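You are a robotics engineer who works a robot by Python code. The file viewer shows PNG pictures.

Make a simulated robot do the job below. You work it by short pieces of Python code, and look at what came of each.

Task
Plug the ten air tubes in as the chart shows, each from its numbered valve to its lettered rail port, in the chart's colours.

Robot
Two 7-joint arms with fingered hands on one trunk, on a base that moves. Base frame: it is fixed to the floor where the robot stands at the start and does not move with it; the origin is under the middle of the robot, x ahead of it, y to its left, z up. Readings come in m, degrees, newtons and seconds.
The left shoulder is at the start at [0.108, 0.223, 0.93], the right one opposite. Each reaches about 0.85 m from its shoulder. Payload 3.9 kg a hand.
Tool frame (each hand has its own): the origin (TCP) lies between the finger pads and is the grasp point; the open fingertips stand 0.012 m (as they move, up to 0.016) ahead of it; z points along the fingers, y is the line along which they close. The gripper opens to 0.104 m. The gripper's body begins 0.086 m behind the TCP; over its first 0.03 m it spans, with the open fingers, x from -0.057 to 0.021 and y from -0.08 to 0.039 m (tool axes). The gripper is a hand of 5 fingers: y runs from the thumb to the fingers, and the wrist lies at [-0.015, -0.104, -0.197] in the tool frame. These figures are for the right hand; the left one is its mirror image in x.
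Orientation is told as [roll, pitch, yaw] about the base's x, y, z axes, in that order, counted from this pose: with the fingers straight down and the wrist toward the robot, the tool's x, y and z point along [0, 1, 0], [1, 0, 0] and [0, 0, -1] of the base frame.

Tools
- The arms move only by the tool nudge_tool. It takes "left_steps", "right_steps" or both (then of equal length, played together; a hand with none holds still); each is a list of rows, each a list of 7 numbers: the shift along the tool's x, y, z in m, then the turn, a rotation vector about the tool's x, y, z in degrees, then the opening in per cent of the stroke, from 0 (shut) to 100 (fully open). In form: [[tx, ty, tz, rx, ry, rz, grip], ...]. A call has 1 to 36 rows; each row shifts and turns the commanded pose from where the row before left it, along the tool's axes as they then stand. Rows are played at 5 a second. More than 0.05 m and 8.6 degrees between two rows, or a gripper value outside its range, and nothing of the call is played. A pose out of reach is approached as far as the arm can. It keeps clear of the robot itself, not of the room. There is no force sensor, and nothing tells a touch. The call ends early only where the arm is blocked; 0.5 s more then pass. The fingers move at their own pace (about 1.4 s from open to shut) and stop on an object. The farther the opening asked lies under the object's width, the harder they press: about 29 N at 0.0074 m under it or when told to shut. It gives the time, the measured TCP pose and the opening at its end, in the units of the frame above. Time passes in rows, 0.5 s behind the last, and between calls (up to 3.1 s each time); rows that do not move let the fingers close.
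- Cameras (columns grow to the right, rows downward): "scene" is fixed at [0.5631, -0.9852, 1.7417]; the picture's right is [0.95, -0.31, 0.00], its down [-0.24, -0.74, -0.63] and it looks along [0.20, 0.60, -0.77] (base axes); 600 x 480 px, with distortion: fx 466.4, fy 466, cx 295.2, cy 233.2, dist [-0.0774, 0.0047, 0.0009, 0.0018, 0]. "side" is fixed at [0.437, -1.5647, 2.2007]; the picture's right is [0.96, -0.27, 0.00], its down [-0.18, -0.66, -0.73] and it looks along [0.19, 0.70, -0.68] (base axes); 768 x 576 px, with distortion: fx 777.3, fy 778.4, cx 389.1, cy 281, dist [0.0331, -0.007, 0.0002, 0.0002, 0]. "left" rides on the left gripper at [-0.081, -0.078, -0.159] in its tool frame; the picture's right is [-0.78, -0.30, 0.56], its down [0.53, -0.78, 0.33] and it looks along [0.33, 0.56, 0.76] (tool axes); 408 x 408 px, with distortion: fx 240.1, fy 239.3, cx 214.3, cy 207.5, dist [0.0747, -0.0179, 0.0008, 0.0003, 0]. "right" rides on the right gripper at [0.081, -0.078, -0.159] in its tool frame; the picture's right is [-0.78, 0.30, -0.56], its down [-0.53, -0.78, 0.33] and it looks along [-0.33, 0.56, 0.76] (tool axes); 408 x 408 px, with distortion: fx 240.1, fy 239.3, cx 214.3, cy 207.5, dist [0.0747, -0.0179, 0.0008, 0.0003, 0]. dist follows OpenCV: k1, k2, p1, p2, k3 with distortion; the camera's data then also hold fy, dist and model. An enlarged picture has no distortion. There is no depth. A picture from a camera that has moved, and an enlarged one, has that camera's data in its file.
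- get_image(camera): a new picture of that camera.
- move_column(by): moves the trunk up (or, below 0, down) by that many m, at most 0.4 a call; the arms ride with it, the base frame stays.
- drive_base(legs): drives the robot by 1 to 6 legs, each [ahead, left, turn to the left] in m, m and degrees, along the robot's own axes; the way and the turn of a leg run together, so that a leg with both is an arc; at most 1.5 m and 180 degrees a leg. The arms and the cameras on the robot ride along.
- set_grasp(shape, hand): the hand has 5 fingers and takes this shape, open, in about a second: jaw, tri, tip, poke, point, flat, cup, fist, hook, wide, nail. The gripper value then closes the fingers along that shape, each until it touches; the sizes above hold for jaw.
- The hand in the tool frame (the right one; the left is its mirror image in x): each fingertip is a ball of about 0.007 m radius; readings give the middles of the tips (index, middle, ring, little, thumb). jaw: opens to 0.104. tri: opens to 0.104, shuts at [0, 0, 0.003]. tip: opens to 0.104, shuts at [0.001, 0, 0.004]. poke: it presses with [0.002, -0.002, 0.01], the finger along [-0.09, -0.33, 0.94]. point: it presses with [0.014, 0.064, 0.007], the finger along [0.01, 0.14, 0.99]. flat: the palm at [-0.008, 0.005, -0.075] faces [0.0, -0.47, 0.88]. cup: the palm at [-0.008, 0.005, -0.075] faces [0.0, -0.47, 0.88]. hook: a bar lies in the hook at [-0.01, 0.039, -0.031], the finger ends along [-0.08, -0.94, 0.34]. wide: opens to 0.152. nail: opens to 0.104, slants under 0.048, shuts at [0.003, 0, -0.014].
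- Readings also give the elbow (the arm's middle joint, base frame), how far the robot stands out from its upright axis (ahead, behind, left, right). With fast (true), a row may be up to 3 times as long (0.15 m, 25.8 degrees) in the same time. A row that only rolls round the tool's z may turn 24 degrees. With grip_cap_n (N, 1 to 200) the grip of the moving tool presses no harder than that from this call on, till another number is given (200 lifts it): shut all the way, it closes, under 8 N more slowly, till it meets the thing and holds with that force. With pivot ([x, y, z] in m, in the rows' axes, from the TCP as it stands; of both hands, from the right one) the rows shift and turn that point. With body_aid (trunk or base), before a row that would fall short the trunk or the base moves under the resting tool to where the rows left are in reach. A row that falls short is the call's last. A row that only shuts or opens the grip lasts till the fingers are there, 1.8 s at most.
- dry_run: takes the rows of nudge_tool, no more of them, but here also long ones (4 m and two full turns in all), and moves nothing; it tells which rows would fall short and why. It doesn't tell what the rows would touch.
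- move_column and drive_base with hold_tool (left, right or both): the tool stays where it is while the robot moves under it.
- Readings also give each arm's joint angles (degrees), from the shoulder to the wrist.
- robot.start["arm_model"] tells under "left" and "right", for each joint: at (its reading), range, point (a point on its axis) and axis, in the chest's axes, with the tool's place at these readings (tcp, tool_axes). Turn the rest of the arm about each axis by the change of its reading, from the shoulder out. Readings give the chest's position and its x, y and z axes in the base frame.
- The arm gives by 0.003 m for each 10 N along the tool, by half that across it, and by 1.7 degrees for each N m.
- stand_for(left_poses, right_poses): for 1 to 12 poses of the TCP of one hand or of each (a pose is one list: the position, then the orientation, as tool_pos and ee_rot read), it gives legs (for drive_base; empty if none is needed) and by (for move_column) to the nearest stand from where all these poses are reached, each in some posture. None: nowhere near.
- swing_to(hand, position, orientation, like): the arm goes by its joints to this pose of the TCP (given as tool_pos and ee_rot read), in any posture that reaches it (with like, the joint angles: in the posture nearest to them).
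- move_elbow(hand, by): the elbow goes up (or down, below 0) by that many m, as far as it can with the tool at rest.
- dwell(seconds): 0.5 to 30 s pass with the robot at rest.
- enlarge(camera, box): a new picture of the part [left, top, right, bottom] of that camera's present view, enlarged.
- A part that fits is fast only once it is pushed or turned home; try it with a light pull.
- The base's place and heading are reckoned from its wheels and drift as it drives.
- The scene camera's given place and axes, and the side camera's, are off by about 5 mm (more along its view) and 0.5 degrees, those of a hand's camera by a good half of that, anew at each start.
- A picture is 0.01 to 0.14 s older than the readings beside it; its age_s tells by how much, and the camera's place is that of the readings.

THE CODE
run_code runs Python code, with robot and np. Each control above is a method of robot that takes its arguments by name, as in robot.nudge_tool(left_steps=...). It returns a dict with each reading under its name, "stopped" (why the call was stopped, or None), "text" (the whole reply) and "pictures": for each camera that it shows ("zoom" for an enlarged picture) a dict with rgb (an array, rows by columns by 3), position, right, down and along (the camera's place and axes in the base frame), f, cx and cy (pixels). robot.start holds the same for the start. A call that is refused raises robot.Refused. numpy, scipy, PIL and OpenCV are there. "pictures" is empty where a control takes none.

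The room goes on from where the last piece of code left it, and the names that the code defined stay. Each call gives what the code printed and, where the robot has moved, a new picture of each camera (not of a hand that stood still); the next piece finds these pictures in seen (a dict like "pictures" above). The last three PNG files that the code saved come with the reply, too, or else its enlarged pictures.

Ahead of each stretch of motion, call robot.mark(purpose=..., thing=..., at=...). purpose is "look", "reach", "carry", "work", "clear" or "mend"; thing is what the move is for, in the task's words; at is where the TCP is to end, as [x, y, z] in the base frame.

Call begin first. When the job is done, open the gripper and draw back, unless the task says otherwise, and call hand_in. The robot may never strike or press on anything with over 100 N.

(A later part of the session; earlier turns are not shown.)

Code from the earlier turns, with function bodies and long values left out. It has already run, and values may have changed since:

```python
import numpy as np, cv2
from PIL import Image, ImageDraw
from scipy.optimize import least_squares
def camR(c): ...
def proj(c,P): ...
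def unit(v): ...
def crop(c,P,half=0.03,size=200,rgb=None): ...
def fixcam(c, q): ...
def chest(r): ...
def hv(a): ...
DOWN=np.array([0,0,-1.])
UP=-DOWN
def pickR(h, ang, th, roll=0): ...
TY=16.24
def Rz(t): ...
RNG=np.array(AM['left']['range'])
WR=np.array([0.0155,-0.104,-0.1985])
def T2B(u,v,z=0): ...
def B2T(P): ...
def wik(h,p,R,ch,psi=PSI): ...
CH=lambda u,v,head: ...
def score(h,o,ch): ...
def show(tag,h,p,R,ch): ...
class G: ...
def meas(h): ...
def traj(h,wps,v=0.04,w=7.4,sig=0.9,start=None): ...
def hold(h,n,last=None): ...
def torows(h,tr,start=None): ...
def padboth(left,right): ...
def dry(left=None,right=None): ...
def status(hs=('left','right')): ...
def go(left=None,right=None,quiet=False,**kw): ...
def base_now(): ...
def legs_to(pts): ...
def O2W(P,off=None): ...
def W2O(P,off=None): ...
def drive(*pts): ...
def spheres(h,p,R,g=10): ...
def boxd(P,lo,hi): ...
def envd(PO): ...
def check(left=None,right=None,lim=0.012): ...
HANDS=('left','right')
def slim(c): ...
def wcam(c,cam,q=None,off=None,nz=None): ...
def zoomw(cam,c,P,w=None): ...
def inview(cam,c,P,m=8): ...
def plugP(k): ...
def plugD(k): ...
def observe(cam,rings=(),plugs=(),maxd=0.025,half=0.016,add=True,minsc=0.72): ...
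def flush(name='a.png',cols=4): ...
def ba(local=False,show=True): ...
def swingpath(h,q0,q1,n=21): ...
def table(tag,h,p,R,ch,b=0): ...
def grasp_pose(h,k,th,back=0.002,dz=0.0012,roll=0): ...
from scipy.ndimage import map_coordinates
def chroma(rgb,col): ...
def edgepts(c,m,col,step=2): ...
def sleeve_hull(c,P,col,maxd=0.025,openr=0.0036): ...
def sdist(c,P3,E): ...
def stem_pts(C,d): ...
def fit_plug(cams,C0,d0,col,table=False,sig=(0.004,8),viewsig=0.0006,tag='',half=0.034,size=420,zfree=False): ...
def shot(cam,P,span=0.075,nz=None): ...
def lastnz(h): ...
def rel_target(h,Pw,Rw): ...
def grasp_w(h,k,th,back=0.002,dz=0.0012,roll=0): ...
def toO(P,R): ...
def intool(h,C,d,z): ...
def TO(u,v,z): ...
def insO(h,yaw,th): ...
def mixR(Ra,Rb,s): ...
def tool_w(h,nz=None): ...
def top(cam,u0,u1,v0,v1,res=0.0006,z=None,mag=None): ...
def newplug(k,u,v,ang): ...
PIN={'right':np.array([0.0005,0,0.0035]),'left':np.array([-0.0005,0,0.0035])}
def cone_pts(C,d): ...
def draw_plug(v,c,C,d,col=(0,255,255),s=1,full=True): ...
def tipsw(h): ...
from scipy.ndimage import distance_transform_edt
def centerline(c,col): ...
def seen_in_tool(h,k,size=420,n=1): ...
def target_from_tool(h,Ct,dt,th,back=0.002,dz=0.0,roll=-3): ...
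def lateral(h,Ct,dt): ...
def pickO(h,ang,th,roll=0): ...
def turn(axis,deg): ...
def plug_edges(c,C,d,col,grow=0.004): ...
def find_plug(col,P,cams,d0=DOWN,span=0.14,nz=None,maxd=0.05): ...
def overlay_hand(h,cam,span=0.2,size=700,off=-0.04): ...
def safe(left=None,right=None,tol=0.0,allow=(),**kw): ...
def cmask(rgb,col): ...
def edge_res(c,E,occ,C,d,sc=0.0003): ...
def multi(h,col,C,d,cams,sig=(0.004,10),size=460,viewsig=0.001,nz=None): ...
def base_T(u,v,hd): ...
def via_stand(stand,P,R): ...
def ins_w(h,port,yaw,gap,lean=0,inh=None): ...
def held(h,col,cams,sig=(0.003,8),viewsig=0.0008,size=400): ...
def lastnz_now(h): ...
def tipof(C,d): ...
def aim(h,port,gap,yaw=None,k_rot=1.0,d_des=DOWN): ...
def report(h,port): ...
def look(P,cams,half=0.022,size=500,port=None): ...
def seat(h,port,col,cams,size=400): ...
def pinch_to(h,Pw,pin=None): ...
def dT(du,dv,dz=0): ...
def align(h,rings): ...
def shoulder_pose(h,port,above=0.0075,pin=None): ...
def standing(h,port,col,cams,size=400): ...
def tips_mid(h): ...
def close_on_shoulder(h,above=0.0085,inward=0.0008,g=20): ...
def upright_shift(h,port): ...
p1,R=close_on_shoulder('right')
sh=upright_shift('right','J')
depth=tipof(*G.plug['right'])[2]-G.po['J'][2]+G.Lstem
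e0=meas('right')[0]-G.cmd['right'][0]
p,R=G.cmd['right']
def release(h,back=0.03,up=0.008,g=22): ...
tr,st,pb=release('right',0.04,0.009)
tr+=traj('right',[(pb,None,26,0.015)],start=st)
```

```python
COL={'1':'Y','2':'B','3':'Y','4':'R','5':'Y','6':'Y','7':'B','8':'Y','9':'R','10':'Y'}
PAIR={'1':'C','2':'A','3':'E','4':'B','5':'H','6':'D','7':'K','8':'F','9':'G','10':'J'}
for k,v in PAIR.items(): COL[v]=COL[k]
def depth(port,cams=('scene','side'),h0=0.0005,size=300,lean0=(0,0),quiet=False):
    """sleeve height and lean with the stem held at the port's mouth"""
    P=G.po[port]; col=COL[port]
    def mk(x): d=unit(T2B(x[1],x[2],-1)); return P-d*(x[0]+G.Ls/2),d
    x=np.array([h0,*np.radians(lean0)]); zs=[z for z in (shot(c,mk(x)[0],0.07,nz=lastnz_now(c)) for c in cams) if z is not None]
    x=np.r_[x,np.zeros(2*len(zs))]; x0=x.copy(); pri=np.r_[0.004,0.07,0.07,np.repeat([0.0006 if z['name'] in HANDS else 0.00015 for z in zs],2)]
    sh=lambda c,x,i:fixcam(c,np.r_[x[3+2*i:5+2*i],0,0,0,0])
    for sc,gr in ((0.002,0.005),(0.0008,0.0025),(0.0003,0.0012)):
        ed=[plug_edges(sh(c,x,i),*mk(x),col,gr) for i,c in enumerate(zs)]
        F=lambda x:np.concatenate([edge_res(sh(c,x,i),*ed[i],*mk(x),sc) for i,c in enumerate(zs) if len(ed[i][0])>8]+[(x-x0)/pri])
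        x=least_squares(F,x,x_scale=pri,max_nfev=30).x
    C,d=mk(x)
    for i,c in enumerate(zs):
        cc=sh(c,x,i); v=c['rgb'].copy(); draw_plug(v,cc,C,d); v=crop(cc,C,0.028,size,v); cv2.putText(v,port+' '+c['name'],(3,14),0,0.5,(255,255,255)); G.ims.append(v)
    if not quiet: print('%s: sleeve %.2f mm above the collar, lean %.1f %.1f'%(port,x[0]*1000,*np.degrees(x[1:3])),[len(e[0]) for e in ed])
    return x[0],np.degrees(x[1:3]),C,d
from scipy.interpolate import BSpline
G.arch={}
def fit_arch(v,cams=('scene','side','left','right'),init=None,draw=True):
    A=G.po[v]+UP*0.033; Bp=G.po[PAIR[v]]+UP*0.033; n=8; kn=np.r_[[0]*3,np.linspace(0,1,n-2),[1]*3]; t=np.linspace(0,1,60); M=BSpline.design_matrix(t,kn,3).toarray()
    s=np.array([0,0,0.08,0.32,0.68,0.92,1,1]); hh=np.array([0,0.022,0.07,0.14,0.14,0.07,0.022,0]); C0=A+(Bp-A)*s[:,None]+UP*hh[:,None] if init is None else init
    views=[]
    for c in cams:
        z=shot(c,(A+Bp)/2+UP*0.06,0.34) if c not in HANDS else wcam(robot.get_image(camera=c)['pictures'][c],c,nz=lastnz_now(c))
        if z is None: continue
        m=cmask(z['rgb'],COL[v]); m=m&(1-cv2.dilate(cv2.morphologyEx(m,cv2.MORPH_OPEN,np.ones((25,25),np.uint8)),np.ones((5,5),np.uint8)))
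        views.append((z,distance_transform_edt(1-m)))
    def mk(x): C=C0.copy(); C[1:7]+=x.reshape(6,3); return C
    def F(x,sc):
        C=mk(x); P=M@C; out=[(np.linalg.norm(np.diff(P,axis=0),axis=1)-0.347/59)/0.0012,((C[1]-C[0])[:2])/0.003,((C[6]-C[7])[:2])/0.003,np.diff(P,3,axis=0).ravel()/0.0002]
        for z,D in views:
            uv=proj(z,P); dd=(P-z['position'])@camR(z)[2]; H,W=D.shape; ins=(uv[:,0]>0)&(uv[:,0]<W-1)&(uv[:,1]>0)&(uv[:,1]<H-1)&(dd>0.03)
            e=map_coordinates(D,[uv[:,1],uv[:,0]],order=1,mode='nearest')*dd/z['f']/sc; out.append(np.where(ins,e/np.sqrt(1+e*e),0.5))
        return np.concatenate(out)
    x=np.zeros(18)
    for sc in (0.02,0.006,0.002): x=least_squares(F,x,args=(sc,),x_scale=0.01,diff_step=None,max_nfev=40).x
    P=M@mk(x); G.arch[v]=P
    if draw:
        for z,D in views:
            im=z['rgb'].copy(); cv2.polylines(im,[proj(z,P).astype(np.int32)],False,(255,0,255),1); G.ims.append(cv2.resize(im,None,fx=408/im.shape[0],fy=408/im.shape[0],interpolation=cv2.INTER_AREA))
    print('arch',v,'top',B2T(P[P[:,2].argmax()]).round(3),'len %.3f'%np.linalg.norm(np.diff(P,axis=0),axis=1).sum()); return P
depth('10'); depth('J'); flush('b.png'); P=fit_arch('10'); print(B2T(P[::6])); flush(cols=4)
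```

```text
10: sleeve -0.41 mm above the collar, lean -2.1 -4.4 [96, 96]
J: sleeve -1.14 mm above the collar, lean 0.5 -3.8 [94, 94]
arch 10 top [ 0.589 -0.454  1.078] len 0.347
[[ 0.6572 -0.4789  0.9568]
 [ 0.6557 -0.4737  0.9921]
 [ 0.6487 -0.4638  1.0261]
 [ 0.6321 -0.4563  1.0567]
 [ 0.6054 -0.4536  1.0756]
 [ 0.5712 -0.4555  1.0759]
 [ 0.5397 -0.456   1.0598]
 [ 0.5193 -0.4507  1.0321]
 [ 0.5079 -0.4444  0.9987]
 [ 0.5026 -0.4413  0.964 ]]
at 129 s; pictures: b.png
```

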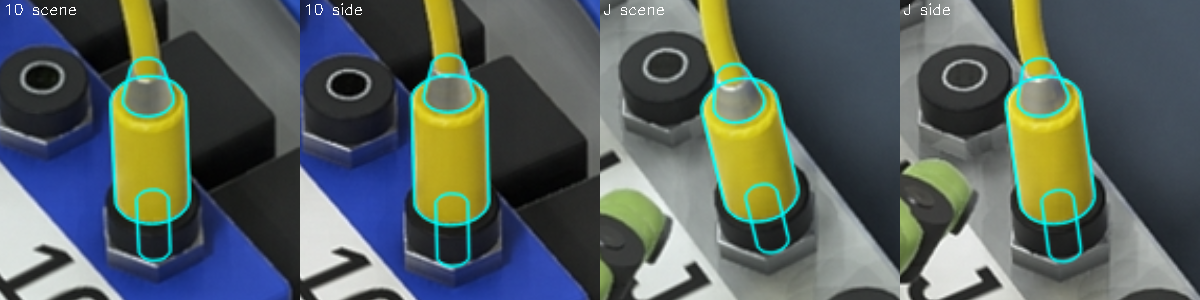

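```python
import inspect
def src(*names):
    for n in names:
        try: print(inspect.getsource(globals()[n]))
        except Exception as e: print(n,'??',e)
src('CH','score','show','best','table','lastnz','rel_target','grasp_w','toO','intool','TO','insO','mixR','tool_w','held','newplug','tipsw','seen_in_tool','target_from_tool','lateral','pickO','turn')
print(PIN)
```

```text
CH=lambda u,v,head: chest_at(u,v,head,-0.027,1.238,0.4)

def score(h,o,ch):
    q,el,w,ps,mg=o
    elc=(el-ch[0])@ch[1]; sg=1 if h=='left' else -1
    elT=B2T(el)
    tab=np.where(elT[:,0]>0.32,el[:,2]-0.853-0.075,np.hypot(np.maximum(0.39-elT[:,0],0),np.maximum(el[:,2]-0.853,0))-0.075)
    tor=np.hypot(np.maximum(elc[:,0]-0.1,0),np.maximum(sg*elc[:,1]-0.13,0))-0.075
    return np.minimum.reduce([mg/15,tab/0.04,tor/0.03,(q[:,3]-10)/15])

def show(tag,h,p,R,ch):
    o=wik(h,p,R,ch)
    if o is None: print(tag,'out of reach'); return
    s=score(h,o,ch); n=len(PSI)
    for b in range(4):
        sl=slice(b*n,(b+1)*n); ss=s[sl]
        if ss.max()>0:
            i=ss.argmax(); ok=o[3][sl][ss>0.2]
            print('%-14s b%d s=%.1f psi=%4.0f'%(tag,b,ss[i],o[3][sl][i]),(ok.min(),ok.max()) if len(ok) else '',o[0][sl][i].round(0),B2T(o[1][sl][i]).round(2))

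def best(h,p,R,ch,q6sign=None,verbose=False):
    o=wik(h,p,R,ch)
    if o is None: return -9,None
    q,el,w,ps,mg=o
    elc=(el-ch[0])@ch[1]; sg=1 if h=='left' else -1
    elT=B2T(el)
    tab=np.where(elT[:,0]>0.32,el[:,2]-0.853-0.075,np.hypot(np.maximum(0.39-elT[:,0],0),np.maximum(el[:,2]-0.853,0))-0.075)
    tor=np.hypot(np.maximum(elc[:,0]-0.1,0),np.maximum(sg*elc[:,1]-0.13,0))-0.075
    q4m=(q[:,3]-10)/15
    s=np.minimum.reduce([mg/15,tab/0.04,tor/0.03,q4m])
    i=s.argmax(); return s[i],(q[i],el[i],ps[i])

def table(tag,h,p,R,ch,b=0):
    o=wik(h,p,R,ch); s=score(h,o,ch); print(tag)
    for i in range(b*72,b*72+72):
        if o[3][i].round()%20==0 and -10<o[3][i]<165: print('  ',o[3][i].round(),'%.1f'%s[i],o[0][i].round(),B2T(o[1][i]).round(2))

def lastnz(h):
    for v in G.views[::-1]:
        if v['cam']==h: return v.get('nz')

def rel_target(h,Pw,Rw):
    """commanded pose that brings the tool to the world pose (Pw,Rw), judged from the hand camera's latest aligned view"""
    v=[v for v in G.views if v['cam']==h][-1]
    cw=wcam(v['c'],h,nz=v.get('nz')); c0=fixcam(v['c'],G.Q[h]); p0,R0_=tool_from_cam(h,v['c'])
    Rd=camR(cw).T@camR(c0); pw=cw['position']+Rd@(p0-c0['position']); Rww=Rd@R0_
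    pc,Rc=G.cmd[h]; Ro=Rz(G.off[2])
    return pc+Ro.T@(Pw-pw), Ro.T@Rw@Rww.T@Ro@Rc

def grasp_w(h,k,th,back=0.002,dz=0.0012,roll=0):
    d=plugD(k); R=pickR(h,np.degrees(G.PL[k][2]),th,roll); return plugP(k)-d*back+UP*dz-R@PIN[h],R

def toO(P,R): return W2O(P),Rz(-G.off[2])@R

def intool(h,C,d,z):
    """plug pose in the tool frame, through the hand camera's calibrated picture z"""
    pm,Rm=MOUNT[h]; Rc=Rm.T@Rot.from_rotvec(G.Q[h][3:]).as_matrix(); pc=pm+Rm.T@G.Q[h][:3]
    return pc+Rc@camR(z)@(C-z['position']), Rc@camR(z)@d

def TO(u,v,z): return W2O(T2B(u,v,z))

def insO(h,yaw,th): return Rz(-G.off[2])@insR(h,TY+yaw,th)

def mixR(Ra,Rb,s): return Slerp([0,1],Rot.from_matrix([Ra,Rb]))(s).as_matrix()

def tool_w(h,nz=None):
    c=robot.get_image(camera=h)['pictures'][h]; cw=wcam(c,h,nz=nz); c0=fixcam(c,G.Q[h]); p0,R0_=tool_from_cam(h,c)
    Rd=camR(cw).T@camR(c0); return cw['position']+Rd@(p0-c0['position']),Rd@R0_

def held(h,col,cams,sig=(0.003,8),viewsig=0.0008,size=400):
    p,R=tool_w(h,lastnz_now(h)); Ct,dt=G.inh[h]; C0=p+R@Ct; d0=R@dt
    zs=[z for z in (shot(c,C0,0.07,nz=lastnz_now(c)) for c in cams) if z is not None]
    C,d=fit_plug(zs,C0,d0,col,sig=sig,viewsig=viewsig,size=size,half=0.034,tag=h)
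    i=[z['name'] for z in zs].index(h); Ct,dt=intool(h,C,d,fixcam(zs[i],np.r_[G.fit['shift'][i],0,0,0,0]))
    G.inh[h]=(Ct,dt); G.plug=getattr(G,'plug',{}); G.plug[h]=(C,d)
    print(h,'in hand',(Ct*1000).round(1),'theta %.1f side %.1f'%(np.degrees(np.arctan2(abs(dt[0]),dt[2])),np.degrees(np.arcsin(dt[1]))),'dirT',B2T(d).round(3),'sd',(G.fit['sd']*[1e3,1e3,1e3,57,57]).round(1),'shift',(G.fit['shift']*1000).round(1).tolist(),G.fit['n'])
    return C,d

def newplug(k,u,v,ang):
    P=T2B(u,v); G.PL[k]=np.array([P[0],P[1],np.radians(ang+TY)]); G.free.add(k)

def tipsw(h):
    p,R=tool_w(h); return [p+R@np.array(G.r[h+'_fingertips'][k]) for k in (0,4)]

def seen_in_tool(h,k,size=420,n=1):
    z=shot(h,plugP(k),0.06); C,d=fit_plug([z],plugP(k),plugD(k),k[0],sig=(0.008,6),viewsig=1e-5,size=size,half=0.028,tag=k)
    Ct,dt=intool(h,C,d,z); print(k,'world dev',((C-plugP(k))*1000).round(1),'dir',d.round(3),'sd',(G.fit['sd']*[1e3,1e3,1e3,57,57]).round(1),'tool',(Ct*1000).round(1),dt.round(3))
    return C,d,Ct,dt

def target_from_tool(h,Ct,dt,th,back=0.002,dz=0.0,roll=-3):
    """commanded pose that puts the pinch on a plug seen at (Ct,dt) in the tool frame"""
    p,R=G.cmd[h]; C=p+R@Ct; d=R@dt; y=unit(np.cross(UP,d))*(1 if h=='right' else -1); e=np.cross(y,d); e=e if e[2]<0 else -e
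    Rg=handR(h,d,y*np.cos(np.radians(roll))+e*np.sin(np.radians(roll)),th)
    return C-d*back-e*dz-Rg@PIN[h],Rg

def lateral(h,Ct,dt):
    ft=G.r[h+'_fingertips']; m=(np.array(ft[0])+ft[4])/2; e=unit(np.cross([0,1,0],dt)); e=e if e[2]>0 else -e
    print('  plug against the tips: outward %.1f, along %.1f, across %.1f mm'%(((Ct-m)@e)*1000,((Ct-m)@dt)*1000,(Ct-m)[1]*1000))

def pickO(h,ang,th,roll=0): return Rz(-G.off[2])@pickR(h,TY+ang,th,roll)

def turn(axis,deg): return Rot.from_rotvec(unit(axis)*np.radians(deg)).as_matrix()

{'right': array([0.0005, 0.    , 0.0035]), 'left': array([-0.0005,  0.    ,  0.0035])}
at 129 s; pictures: none, as the robot has not moved
```

```python
G.ims=[]
c=robot.get_image(camera='scene')['pictures']['scene']
Image.fromarray(cv2.resize(c['rgb'],None,fx=1.6,fy=1.6,interpolation=cv2.INTER_CUBIC)).save('a.png')
Image.fromarray(top('scene',0.38,1.12,-0.93,0.32,res=0.001)).save('b.png')
c=robot.get_image(camera='side')['pictures']['side']
Image.fromarray(c['rgb']).save('c.png')
status(); print(base_now(), G.off, G.r.keys())
for k in G.PL: print(k,B2T(plugP(k))[:2].round(3),round(np.degrees(G.PL[k][2])-TY,1))
print(B2T(G.arch['10'])[::6].round(3))
```

```text
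left T [ 0.6734 -0.3621  1.0111] err mm [ 0.6 -0.   1.1] deg 0.31 open 0.03 q [ 75  29 -79  40 140 -73 -25] elb [ 0.54 -0.03  1.17]
right T [ 0.4576 -0.4422  0.9454] err mm [-0.6  1.7  0.1] deg 0.12 open 0.0288 q [ 21  26 -66 122 -36 -82 145] elb [ 0.04 -0.56  0.96]
(np.float64(0.1021948500449091), np.float64(-0.20089597463438272), -29.339999999999996) [ 0.0048 -0.0068 -0.0057] dict_keys(['stopped', 'text', 't', 'left_tool_pos', 'left_ee_rot', 'left_opening', 'left_shape', 'left_fingertips', 'left_joint angles', 'left_elbow', 'right_tool_pos', 'right_ee_rot', 'right_opening', 'right_shape', 'right_fingertips', 'right_joint angles', 'right_elbow', "right joints allow a turn about the tool's z of", 'trunk travel left (down, up)', 'robot x, y, heading', 'stands out', 'chest position', 'chest axes', 'pictures'])
Y1n [0.642 0.22 ] -176.0
Y1f [1.026 0.246] 4.0
Y2n [0.658 0.112] -178.7
Y2f [1.044 0.113] -3.7
Y3n [0.601 0.047] -194.7
Y3f [0.983 0.015] 4.4
Y4l [0.808 0.175] 88.4
Y4r [ 0.8   -0.211] -95.3
R1l [0.89  0.182] 92.0
R1r [ 0.902 -0.206] -88.1
Y5l [0.949 0.2  ] 83.0
Y5r [ 0.95  -0.188] -89.0
B1l [ 0.756 -0.201] 87.0
B1r [ 0.741 -0.586] -92.2
B2l [ 0.43  -0.251] 89.4
B2r [ 0.43  -0.638] -89.4
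R2n [ 0.648 -0.79 ] -184.3
R2f [ 1.033 -0.82 ] -3.4
Y6n [ 0.462 -0.868] -175.6
Y6f [ 0.846 -0.837] 4.8
Y6n2 [ 0.533 -0.808] -165.3
Y6f2 [ 0.91  -0.789] -10.7
Y6n3 [ 0.456 -0.668] 164.0
B2r2 [ 0.43  -0.639] -91.2
Y6f3 [ 0.825 -0.768] -17.2
[[ 0.657 -0.479  0.957]
 [ 0.656 -0.474  0.992]
 [ 0.649 -0.464  1.026]
 [ 0.632 -0.456  1.057]
 [ 0.605 -0.454  1.076]
 [ 0.571 -0.455  1.076]
 [ 0.54  -0.456  1.06 ]
 [ 0.519 -0.451  1.032]
 [ 0.508 -0.444  0.999]
 [ 0.503 -0.441  0.964]]
at 129 s; pictures: a.png, b.png, c.png
```

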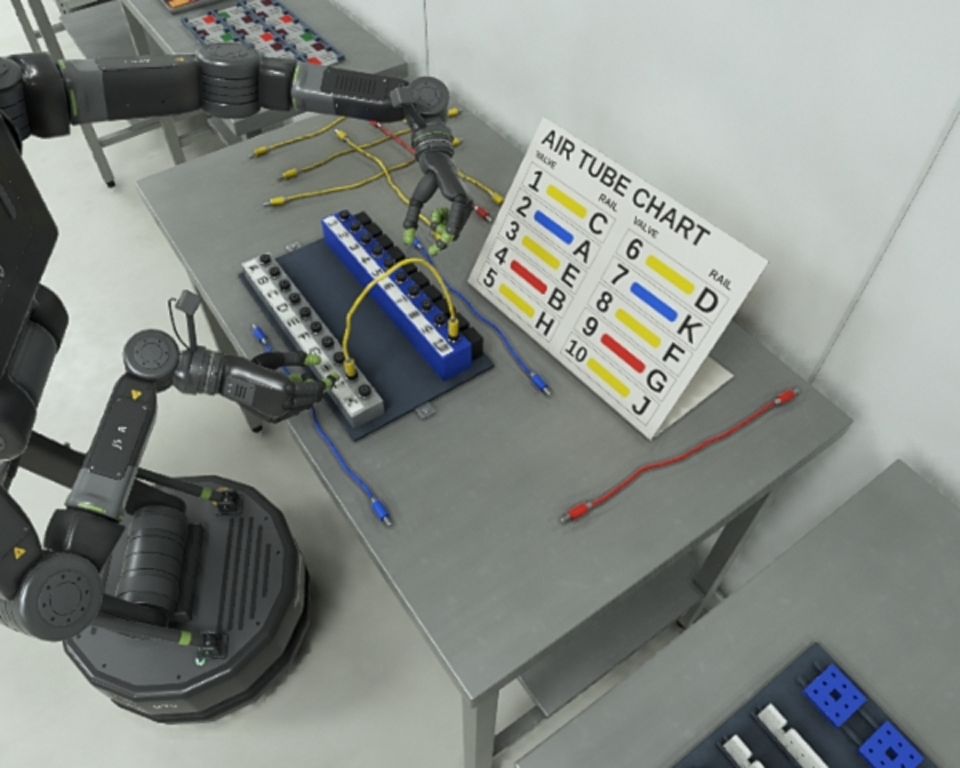

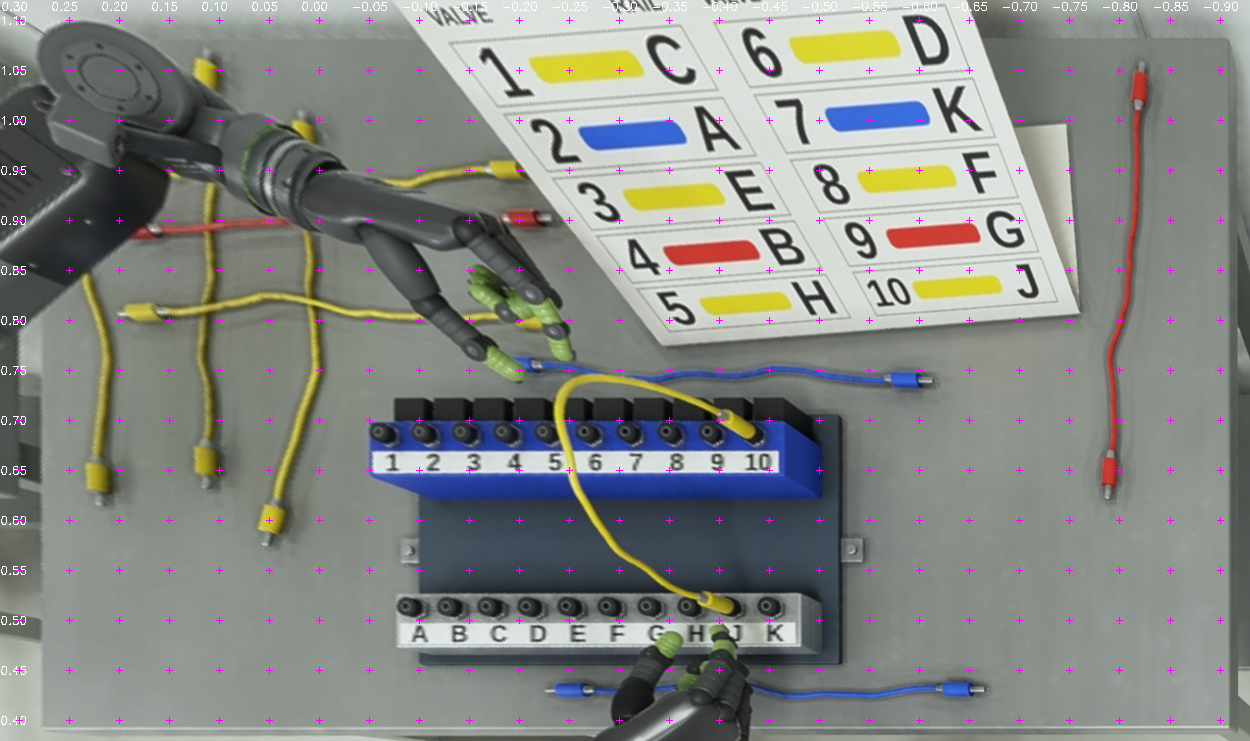

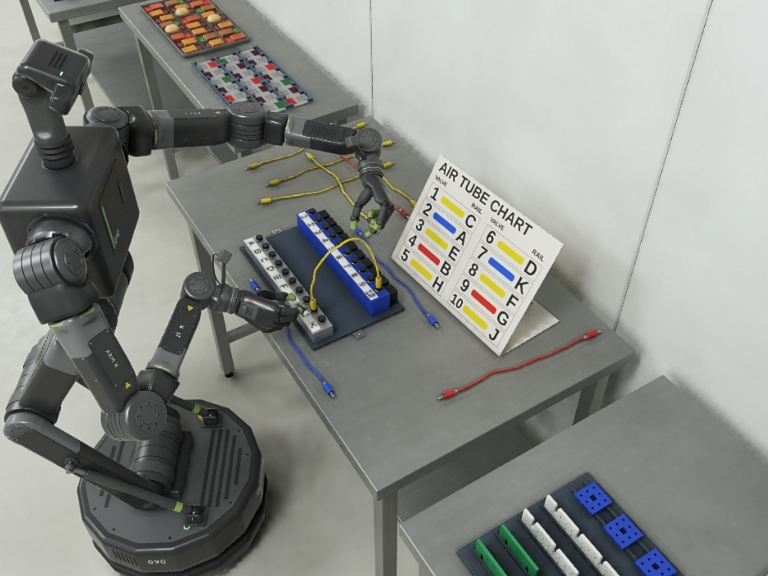

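```python
code='''
CHB0=np.array([0.782,-0.337]); CHB1=np.array([0.808,-0.763])
def envd(PO):
    PW=O2W(PO); P=B2T(PW); zt=G.zt; a=B2T(G.po['1']); b=B2T(G.po['K']); o={}
    o['table']=boxd(P,(0.395,-0.906,0.8),(1.097,0.297,zt))
    o['valves']=boxd(P,(a[0]-0.040,b[1]-0.03,zt),(a[0]+0.048,a[1]+0.03,a[2]-0.011))
    o['rail']=boxd(P,(b[0]-0.036,b[1]-0.03,zt),(b[0]+0.014,a[1]+0.03,b[2]-0.011))
    o['ports']=np.min([np.hypot(np.maximum(np.linalg.norm(P[:,:2]-B2T(q)[:2],axis=1)-(0.0075 if k in G.done else 0.009),0),np.maximum(P[:,2]-q[2]-(0.027 if k in G.done else 0),0)) for k,q in G.po.items()],0)
    e=unit(np.r_[CHB1-CHB0,0]); bk=np.array([-e[1],e[0],0]); t=unit(bk*0.15+UP*0.26); n=np.cross(e,t); d=P-np.r_[CHB0,zt]
    o['chart']=boxd(np.c_[d@t,d@e,d@n],(0,0,-0.004),(0.31,np.linalg.norm(CHB1-CHB0),0.002))
    if G.arch:
        A=np.vstack(list(G.arch.values())); o['arches']=np.linalg.norm(PW[:,None]-A[None],axis=2).min(1)-0.003
    return o
def chest_now(): return chest(G.r)
def armpath(h,tr,q0=None,ch=None):
    """joint angles and elbow along a path (least joint travel), in the reckoned frame"""
    ch=chest_now() if ch is None else ch; q=np.array(G.r[h+'_joint angles'] if q0 is None else q0,float); out=[]; psi=np.radians(np.arange(-180,180,2.))
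    for t in tr:
        o=wik(h,t[0],t[1],ch,psi)
        if o is None: out.append(None); continue
        c=(((o[0]-q)*[1.5,1.5,1.2,1,1,1,1])**2).sum(1)+np.maximum(8-o[4],0)**2*30; i=c.argmin(); q=o[0][i]; out.append((q,o[1][i],o[2],o[4][i],o[3][i]))
    return out
def arm_spheres(h,el,w,ch):
    sh=ch[0]+ch[1]@np.array([0.0374,0.223 if h=='left' else -0.223,0]); s=np.linspace(0,1,7)[:,None]
    return np.vstack([el+(w-el)*s,sh+(el-sh)*s[2:6]]),np.r_[0.068,0.06,0.055,0.05,0.05,0.05,0.06,[0.06]*4]
def armcheck(left=None,right=None,lim=0.04,ch=None,q0={}):
    d,n=padboth(left,right); ch=chest_now() if ch is None else ch; ap={}
    for h in HANDS: ap[h]=armpath(h,d[h] if h in d else hold(h,n),q0.get(h),ch)
    worst={}
    for i in range(n):
        sp={}
        for h in HANDS:
            a=ap[h][i]
            if a is None: worst[h,'reach']=(-1,i); continue
            A,r=arm_spheres(h,a[1],a[2],ch); Hs=spheres(h,*(d[h][i] if h in d else (*G.cmd[h],G.grip[h]))); sp[h]=(np.vstack([A,Hs[0]]),np.r_[r,Hs[1]])
            for k,v in envd(A).items():
                if (v-r).min()<worst.get((h,k),(lim,))[0]: worst[h,k]=((v-r).min(),i)
            if a[3]/1000<worst.get((h,'joint margin'),(0.008,))[0]: worst[h,'joint margin']=(a[3]/1000,i)
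        if len(sp)==2:
            D=(np.linalg.norm(sp['left'][0][:,None]-sp['right'][0][None],axis=2)-sp['left'][1][:,None]-sp['right'][1][None]).min()
            if D<worst.get(('both','arms'),(0.06,))[0]: worst['both','arms']=(D,i)
    print('arms:','; '.join('%s %s %.0f@%d'%(*k,v[0]*1000,v[1]) for k,v in worst.items()) or 'clear',*['| %s end q %s elb %s'%(h,ap[h][-1][0].round().astype(int),B2T(O2W(ap[h][-1][1])).round(2)) for h in d if ap[h][-1] is not None])
    return {h:ap[h][-1][0] for h in HANDS if ap[h][-1] is not None}
def CHO(u,v,hd):
    c=CH(u,v,hd); return W2O(c[0]),Rz(-G.off[2])@c[1]
def ride(stand,p,R,frm=None):
    """where a tool pose (reckoned frame) ends up when the robot drives to the stand"""
    if frm is None: x,y,a=G.r['robot x, y, heading']; b0=np.array([x,y,0]); R0_=Rz(np.radians(a))
    else: b0,R0_=toO(*base_T(*frm))
    b,Rb=toO(*base_T(*stand)); return b+Rb@R0_.T@(p-b0),Rb@R0_.T@R
def drivecheck(*stands,n=12,poses=None,lim=0.04):
    b=base_now(); bw=B2T(O2W(T2B(b[0],b[1]))); cur=np.array([bw[0],bw[1],b[2]+np.degrees(G.off[2])]); worst={}; ch=chest_now()
    for si,s in enumerate(stands):
        for f in np.linspace(0,1,n+1)[1:]:
            st=cur+(np.array(s)-cur)*f
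            for h in HANDS:
                p,R=G.cmd[h] if poses is None else poses[h][:2]; a=armpath(h,traj(h,[(p,R)]))[-1] if poses is not None else None
                el=np.array(G.r[h+'_elbow']) if a is None else a[1]; w=p+R@(WR*[1 if h=='left' else -1,1,1])
                A,r=arm_spheres(h,el,w,ch); Hs=spheres(h,p,R,G.grip[h]); A=np.vstack([A,Hs[0]]); r=np.r_[r,Hs[1]]
                b1,Rd=ride(st,np.zeros(3),np.eye(3)); A=b1+A@Rd.T
                for k,v in envd(A).items():
                    if (v-r).min()<worst.get((h,k),(lim,))[0]: worst[h,k]=((v-r).min(),si+f)
        cur=np.array(s,float)
    print('drive:','; '.join('%s %s %.0f@%.2f'%(*k,v[0]*1000,v[1]) for k,v in worst.items()) or 'clear')
'''
open('lib10.py','w').write(code); exec(code)
print(RNG.tolist())
armcheck(hold('left',1))
print(G.r['left_joint angles'],G.r['right_joint angles'],chest_now(),CHO(*base_now()))
P,R=grasp_w('right','R2n',62,roll=-3)
for st in [(0.25,-0.55,-10),(0.22,-0.55,0),(0.20,-0.55,0),(0.25,-0.55,-20),(0.22,-0.5,-5),(0.22,-0.62,-5)]:
    show(str(st),'right',P,R,CH(*st))
```

```text
[[-66.0, 170.0], [-23.0, 147.0], [-147.0, 147.0], [2.0, 144.0], [-164.0, 164.0], [-115.0, 115.0], [-172.0, 172.0]]
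arms: clear | left end q [ 76  28 -79  38 140 -74 -25] elb [ 0.54 -0.04  1.17]
[75.2, 29.4, -78.7, 39.7, 140.4, -72.9, -24.7] [20.6, 25.5, -65.6, 122.5, -35.7, -82.4, 145.3] (array([ 0.1284, -0.1567,  1.2386]), array([[ 0.974 ,  0.2264,  0.0076],
       [-0.2264,  0.974 , -0.0012],
       [-0.0077, -0.0006,  1.    ]])) (array([ 0.1233, -0.1543,  1.238 ]), array([[ 0.9752,  0.2211,  0.0068],
       [-0.2211,  0.9752, -0.0015],
       [-0.007 ,  0.    ,  1.    ]]))
(0.25, -0.55, -10) b0 s=0.9 psi= 125 (np.float64(105.00000000000001), np.float64(140.0)) [  88.    4. -130.   62.   99. -101.  130.] [ 0.54 -0.84  1.21]
(0.25, -0.55, -10) b1 s=0.9 psi= 125 (np.float64(105.00000000000001), np.float64(140.0)) [  88.    4. -130.   62.  -81.  101.  -50.] [ 0.54 -0.84  1.21]
(0.22, -0.55, 0) b0 s=1.0 psi= 125 (np.float64(105.00000000000001), np.float64(140.0)) [  88.   15. -130.   65.  100. -100.  132.] [ 0.55 -0.84  1.21]
(0.22, -0.55, 0) b1 s=1.0 psi= 125 (np.float64(105.00000000000001), np.float64(140.0)) [  88.   15. -130.   65.  -80.  100.  -48.] [ 0.55 -0.84  1.21]
(0.2, -0.55, 0) b0 s=0.9 psi= 125 (np.float64(105.00000000000001), np.float64(140.0)) [  87.   13. -129.   57.   99. -102.  128.] [ 0.53 -0.83  1.21]
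(0.2, -0.55, 0) b1 s=0.9 psi= 125 (np.float64(105.00000000000001), np.float64(140.0)) [  87.   13. -129.   57.  -81.  102.  -52.] [ 0.53 -0.83  1.21]
(0.25, -0.55, -20) b0 s=0.8 psi= 125 (np.float64(105.00000000000001), np.float64(140.0)) [  84.  -10. -130.   46.   97. -103.  120.] [ 0.51 -0.8   1.19]
(0.25, -0.55, -20) b1 s=0.8 psi= 125 (np.float64(105.00000000000001), np.float64(140.0)) [  84.  -10. -130.   46.  -83.  103.  -60.] [ 0.51 -0.8   1.19]
(0.22, -0.5, -5) b0 s=1.0 psi= 125 (np.float64(105.00000000000001), np.float64(140.0)) [  87.   14. -129.   60.   95. -100.  125.] [ 0.53 -0.81  1.21]
(0.22, -0.5, -5) b1 s=1.0 psi= 125 (np.float64(105.00000000000001), np.float64(140.0)) [  87.   14. -129.   60.  -85.  100.  -55.] [ 0.53 -0.81  1.21]
(0.22, -0.62, -5) b0 s=0.9 psi= 130 (np.float64(110.0), np.float64(140.0)) [  87.   -3. -134.   51.  108. -102.  129.] [ 0.54 -0.84  1.2 ]
(0.22, -0.62, -5) b1 s=0.9 psi= 130 (np.float64(110.0), np.float64(140.0)) [  87.   -3. -134.   51.  -72.  102.  -51.] [ 0.54 -0.84  1.2 ]
at 129 s; pictures: none, as the robot has not moved
```

```python
def sc0(h,P,R,ch):
    o=wik(h,P,R,ch)
    if o is None: return -9
    return score(h,o,ch)[:72].max()
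def plugpose(h,u,v,z,ang,pitch,th,roll=0):
    """tool pose (world) for a held plug at T(u,v,z), heading ang, stem pitched down by pitch"""
    R=pickR(h,TY+ang,th,roll); R=turn(hv(TY+ang+90),pitch)@R
    return T2B(u,v,z)-R@PIN[h],R
Pr,Rr=grasp_w('right','R2n',62,roll=-3)
Pe,Re=plugpose('right',0.39,-0.91,0.885,196,15,62)
Pl,Rl=plugpose('left',0.755,-0.83,G.zp,8,0,52,-3)
print(B2T(Re[:,2]))
for u in (0.2,0.22,0.24):
  for v in (-0.55,-0.6,-0.65):
    for hd in (-5,-10,-15,-20):
        ch=CH(u,v,hd); s=[sc0('right',Pr,Rr,ch),sc0('right',Pe,Re,ch),sc0('left',Pl,Rl,ch)]
        if min(s)>0.3: print(u,v,hd,np.round(s,2))
```

```text
[-0.2162 -0.062  -0.9744]
0.2 -0.55 -10 [0.86 0.45 0.79]
0.2 -0.55 -15 [0.62 0.67 1.27]
0.2 -0.6 -10 [0.69 0.44 1.51]
0.22 -0.55 -15 [0.86 0.45 1.35]
0.22 -0.55 -20 [0.47 0.67 1.79]
0.22 -0.6 -15 [0.52 0.43 2.  ]
0.24 -0.55 -20 [0.74 0.44 1.82]
0.24 -0.6 -20 [0.38 0.41 2.43]
at 129 s; pictures: none, as the robot has not moved
```

```python
S1=(0.21,-0.56,-13)
Pr,Rr=grasp_w('right','R2n',62,roll=-3)
pr,rr=via_stand(S1,Pr+UP*0.085+T2B(0.0,0,0),Rr)
Pl,Rl=plugpose('left',0.70,-0.47,1.17,8,0,52,-3); pl,rl=via_stand(S1,Pl,Rl)
print(B2T(O2W(pr)),B2T(O2W(pl)))
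p,R=G.cmd['right']; trR=traj('right',[(p+dT(-0.03,-0.02,0.035),mixR(R,rr,0.12),26),(TO(0.39,-0.55,0.99),mixR(R,rr,0.6)),(pr,rr,26)])
p,R=G.cmd['left']; trL=traj('left',[(p+dT(0,0.04,0.08),mixR(R,rl,0.2),26),(pl,rl,26)])
check(trL,trR); armcheck(trL,trR); dry(trL,trR)
drivecheck(S1,poses={'left':(pl,rl),'right':(pr,rr)})
table('pre',"right",pr,rr,chest_now())
```

```text
[ 0.4623 -0.5525  0.947 ] [ 0.599  -0.2599  1.1731]
check(16 rows): right arches wrist -8.9mm@15
arms: right joint margin -7@13; right arches -12@15 | left end q [ 96  66 -76 127  74 -59 -13] elb [0.5  0.16 1.26] | right end q [  53  -30   12   50  -75 -122   64] elb [ 0.29 -0.38  1.08]
dry(16 rows): every row is in reach
left fingertips at the last pose, as now bent (base frame): [[0.648, -0.095, 1.171], [0.62, -0.071, 1.215], [0.627, -0.066, 1.231], [0.632, -0.064, 1.244], [0.642, -0.053, 1.17]]
right fingertips at the last pose, as now bent (base frame): [[0.59, -0.411, 0.945], [0.608, -0.386, 0.993], [0.598, -0.382, 1.007], [0.592, -0.38, 1.018], [0.594, -0.37, 0.943]]
drive: right arches -3@0.08
pre
   0.0 -1.1 [  53.  -18.  -13.   50.  -46. -132.   72.] [ 0.28 -0.43  1.07]
   20.0 -1.5 [  56.  -11.  -31.   50.  -20. -137.   82.] [ 0.28 -0.47  1.07]
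   40.0 -1.5 [  61.   -5.  -48.   50.    7. -138.   95.] [ 0.28 -0.51  1.09]
   60.0 -1.3 [  68.   -0.  -66.   50.   34. -135.  107.] [ 0.28 -0.53  1.12]
   80.0 -0.9 [  76.    2.  -85.   50.   57. -129.  115.] [ 0.28 -0.55  1.16]
   100.0 -0.4 [  84.    1. -103.   50.   78. -121.  119.] [ 0.29 -0.55  1.2 ]
   120.0 0.2 [  92.   -2. -122.   50.   96. -112.  120.] [ 0.3  -0.54  1.23]
   140.0 0.5 [  98.   -7. -139.   50.  113. -103.  117.] [ 0.31 -0.51  1.26]
   160.0 -0.7 [ 102.  -14. -157.   50.  130.  -96.  113.] [ 0.32 -0.48  1.28]
at 129 s; pictures: scene, side
```

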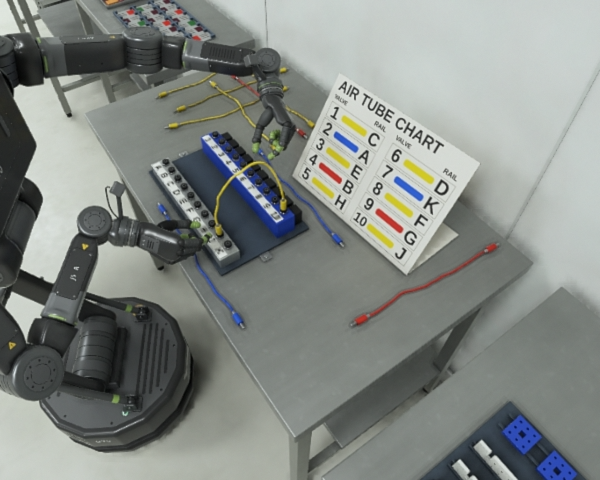

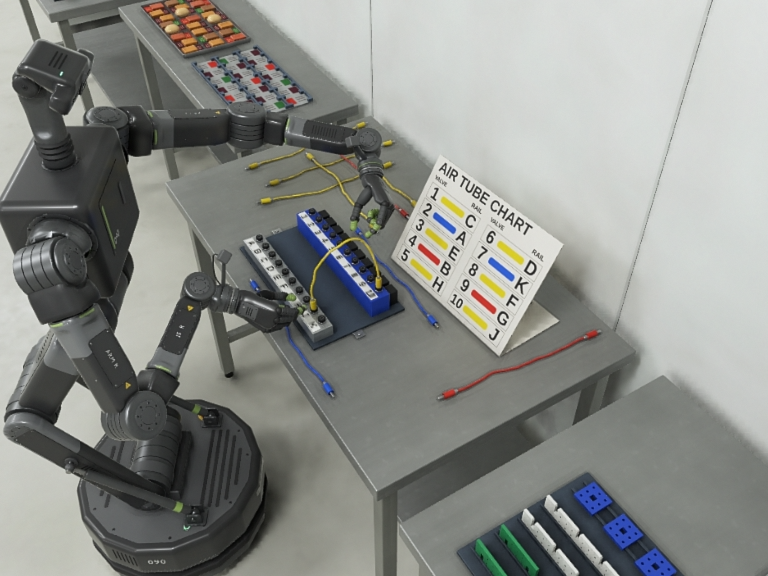

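```python
p,R=G.cmd['right']; pr1=TO(0.395,-0.53,1.0); rr1=mixR(R,rr,0.45)
trR=traj('right',[(p+dT(-0.03,-0.015,0.02),mixR(R,rr,0.08),26),(pr1,rr1,26)])
p,R=G.cmd['left']; pl1=TO(0.62,-0.28,1.17); rl1=mixR(R,rl,0.55)
trL=traj('left',[(p+dT(0,0.035,0.08),mixR(R,rl,0.2),26),(pl1,rl1,26)])
check(trL,trR); armcheck(trL,trR)
drivecheck(S1,poses={'left':(pl1,rl1),'right':(pr1,rr1)})
print(B2T(O2W(ride(S1,pr1,rr1)[0])),B2T(O2W(ride(S1,pl1,rl1)[0])))
robot.mark(purpose='reach',thing='red air tube',at=[float(x) for x in Pr])
safe(trL,trR)
drivecheck(S1)
```

```text
check(10 rows): clear
arms: right joint margin 2@5 | left end q [ 99  58 -81  99 110 -62 -13] elb [0.52 0.12 1.27] | right end q [  16  -20  -16  128  -48 -112   60] elb [ 0.15 -0.35  0.95]
drive: clear
[ 0.5803 -0.7873  1.    ] [ 0.7241 -0.4833  1.17  ]
check(10 rows): clear
left T [ 0.6168 -0.271   1.1709] err mm [-0.6  0.8  0.9] deg 0.30 open 0.0287 q [100  59 -82  99 110 -61 -13] elb [0.52 0.13 1.27]
right T [ 0.3923 -0.5192  0.9998] err mm [-2.3  3.5 -0.2] deg 0.16 open 0.0289 q [  77   35  -87  128   47 -114  159] elb [ 0.16 -0.68  1.18]
drive: clear
at 133 s; pictures: scene, right, left, side
```

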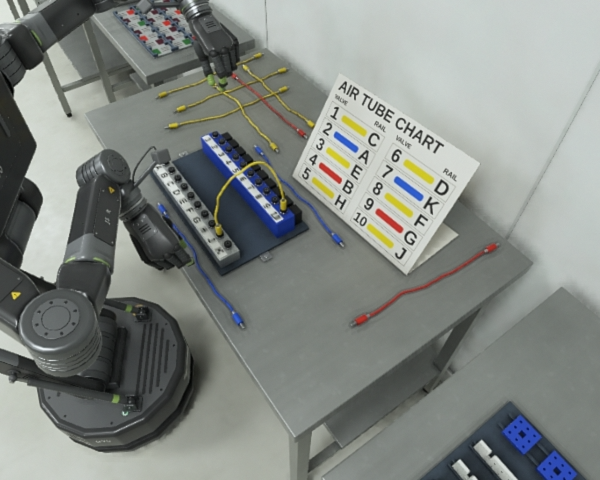

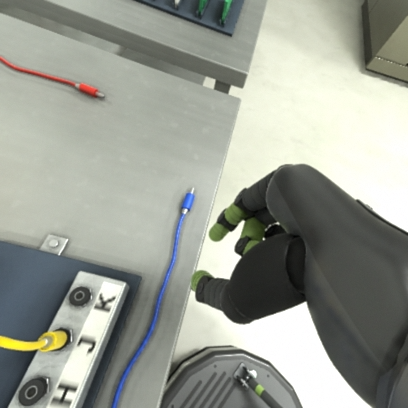

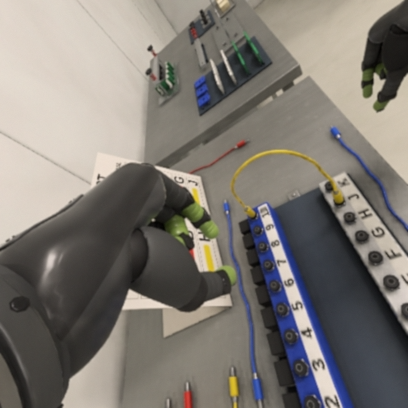

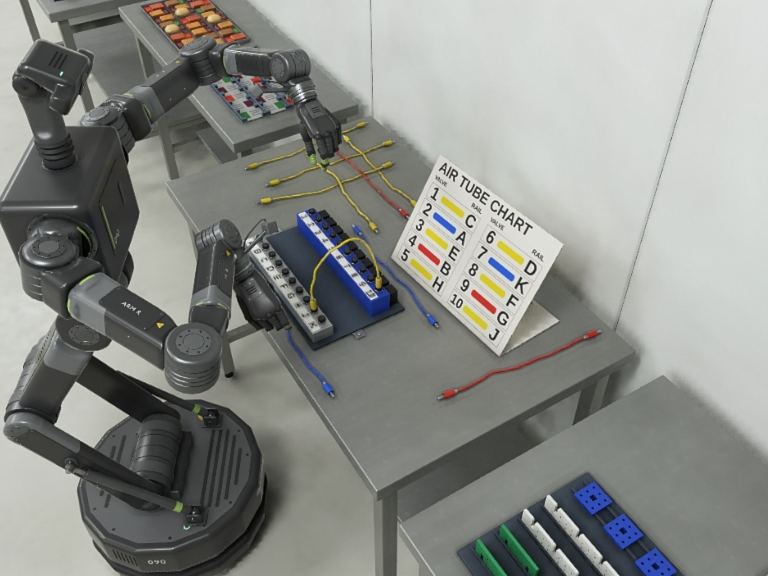

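```python
drive(S1); status()
G.ims=[]
G.free|={'R2n','R2f'}
observe('left',rings=['8','9','7','6','H','K','G'],plugs=['R2n','R2f'])
observe('right',rings=['K','H','G','9'],plugs=['R2n'])
ba(local=True); flush()
for k in ('R2n','R2f'): print(k,B2T(plugP(k))[:2].round(4),round(np.degrees(G.PL[k][2])-TY,1))
```

```text
base [  0.205  -0.547 -13.54 ] None
left T [ 0.7197 -0.4723  1.17  ] err mm [0. 0. 0.] deg 0.00 open 0.0287 q [100  59 -82 100 110 -61 -13] elb [ 0.51 -0.11  1.27]
right T [ 0.5742 -0.7741  0.9999] err mm [0. 0. 0.] deg 0.00 open 0.0289 q [  77   35  -87  128   47 -114  159] elb [ 0.39 -1.    1.18]
left 8(-0.6,4.7) 9(-0.3,4.7) R2n(1.2,6.6,0.3deg) rim 0.95 R2f none
right R2n(1.3,6.4,0.1deg) rim 0.78
off [  5.7 -10.9] -0.62 rms 0.12
 nz left [ 0.1 -0.   0.1] [0.02 0.   0.  ]
 nz right [-0.   0.1  0. ] [-0.01 -0.   -0.  ]
R2n [ 0.6482 -0.7882] -184.3
R2f [ 1.0325 -0.82  ] -3.4
at 136 s; pictures: scene, right, left, side, a.png
```

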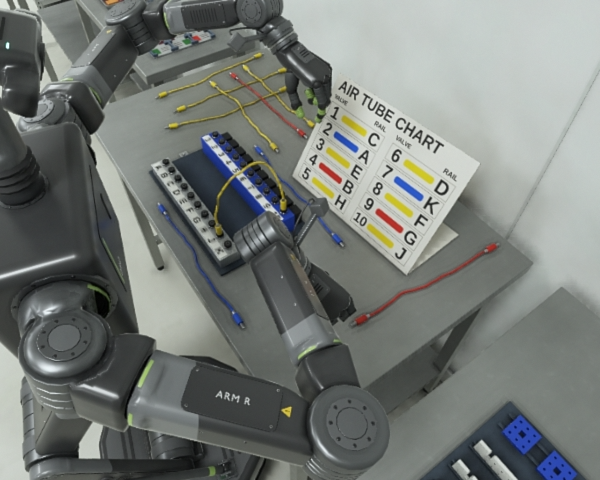

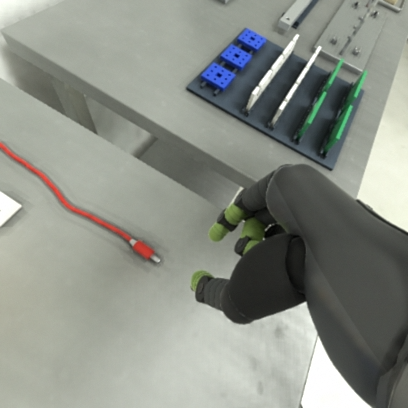

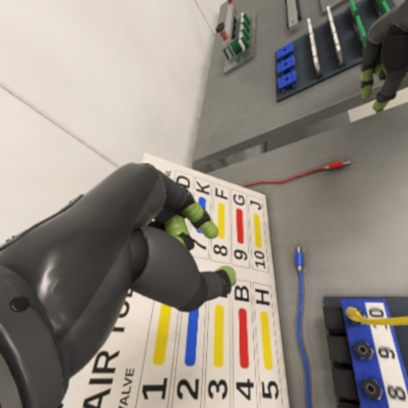

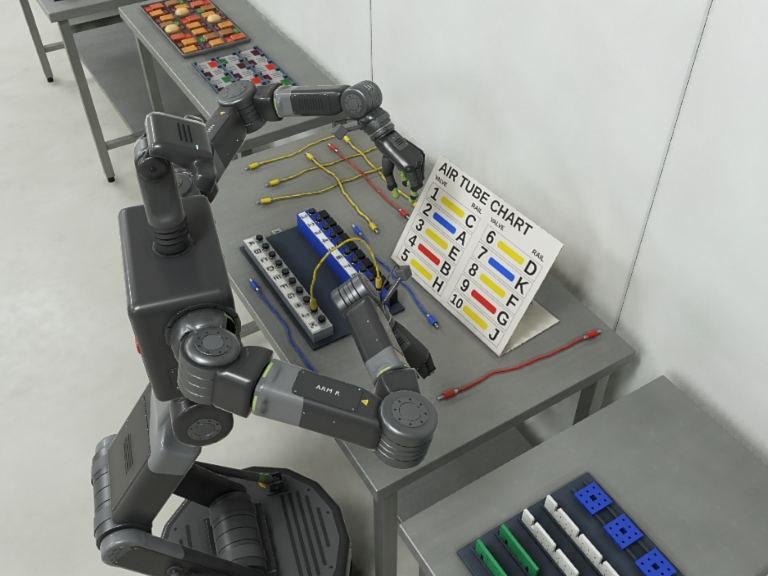

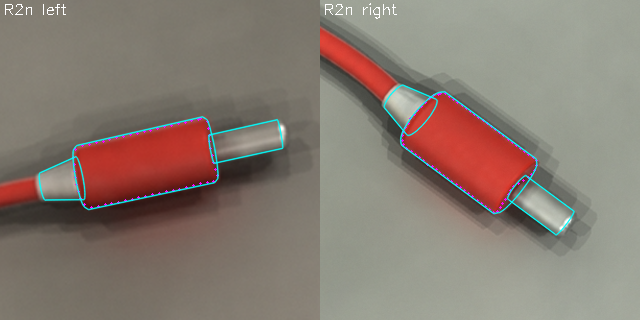

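```python
Pr,Rr=grasp_w('right','R2n',62,roll=-3); pg,rg=toO(Pr,Rr)
p,R=G.cmd['right']
trR=traj('right',[(pg+UP*0.06+dT(-0.01,0),mixR(R,rg,0.85),26),(pg+UP*0.022,rg,26,0.02)])
armcheck(right=trR)
robot.mark(purpose='reach',thing='red air tube',at=[float(x) for x in Pr])
safe(right=trR,grip_cap_n=6)
G.ims=[]
observe('right',plugs=['R2n']); ba(local=True)
C,d,Ct,dt=seen_in_tool('right','R2n'); flush()
print([ (B2T(t)-[0,0,G.zt]).round(4) for t in tipsw('right')], G.r['right_fingertips'])
```

```text
arms: right joint margin 5@0 | right end q [  83   -7 -124   37   92 -107  115] elb [ 0.49 -0.79  1.18]
check(11 rows): clear
right T [ 0.6522 -0.7754  0.883 ] err mm [-1.9 -0.4 -1. ] deg 0.21 open 0.0289 q [  78   -4 -108   40   76 -113  116] elb [ 0.48 -0.8   1.16]
right R2n(-0.8,0.6,-0.8deg) rim 0.52
off [  5.9 -11.2] -0.61 rms 0.16
 nz left [0.1 0.1 0.1] [-0.    0.02  0.02]
 nz right [-0.1  0.4 -0.1] [-0.05 -0.01 -0.01]
 nz right [-0.3 -0.4  0.2] [ 0.03 -0.02  0.01]
R2n world dev [0.1 0.6 0.6] dir [-0.981 -0.191  0.025] sd [2.4 2.1 2.1 1.1 1.5] tool [10.6 -2.2 22.5] [-0.894 -0.017  0.449]
[array([ 0.6477, -0.8081,  0.0297]), array([ 0.65  , -0.7673,  0.0293])] [[0.0013, 0.0196, 0.0037], [-0.0091, -0.0038, -0.0468], [-0.0248, -0.0077, -0.0546], [-0.0357, -0.0081, -0.0619], [0.0, -0.0212, 0.0025]]
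at 139 s; pictures: scene, right, side, a.png
```

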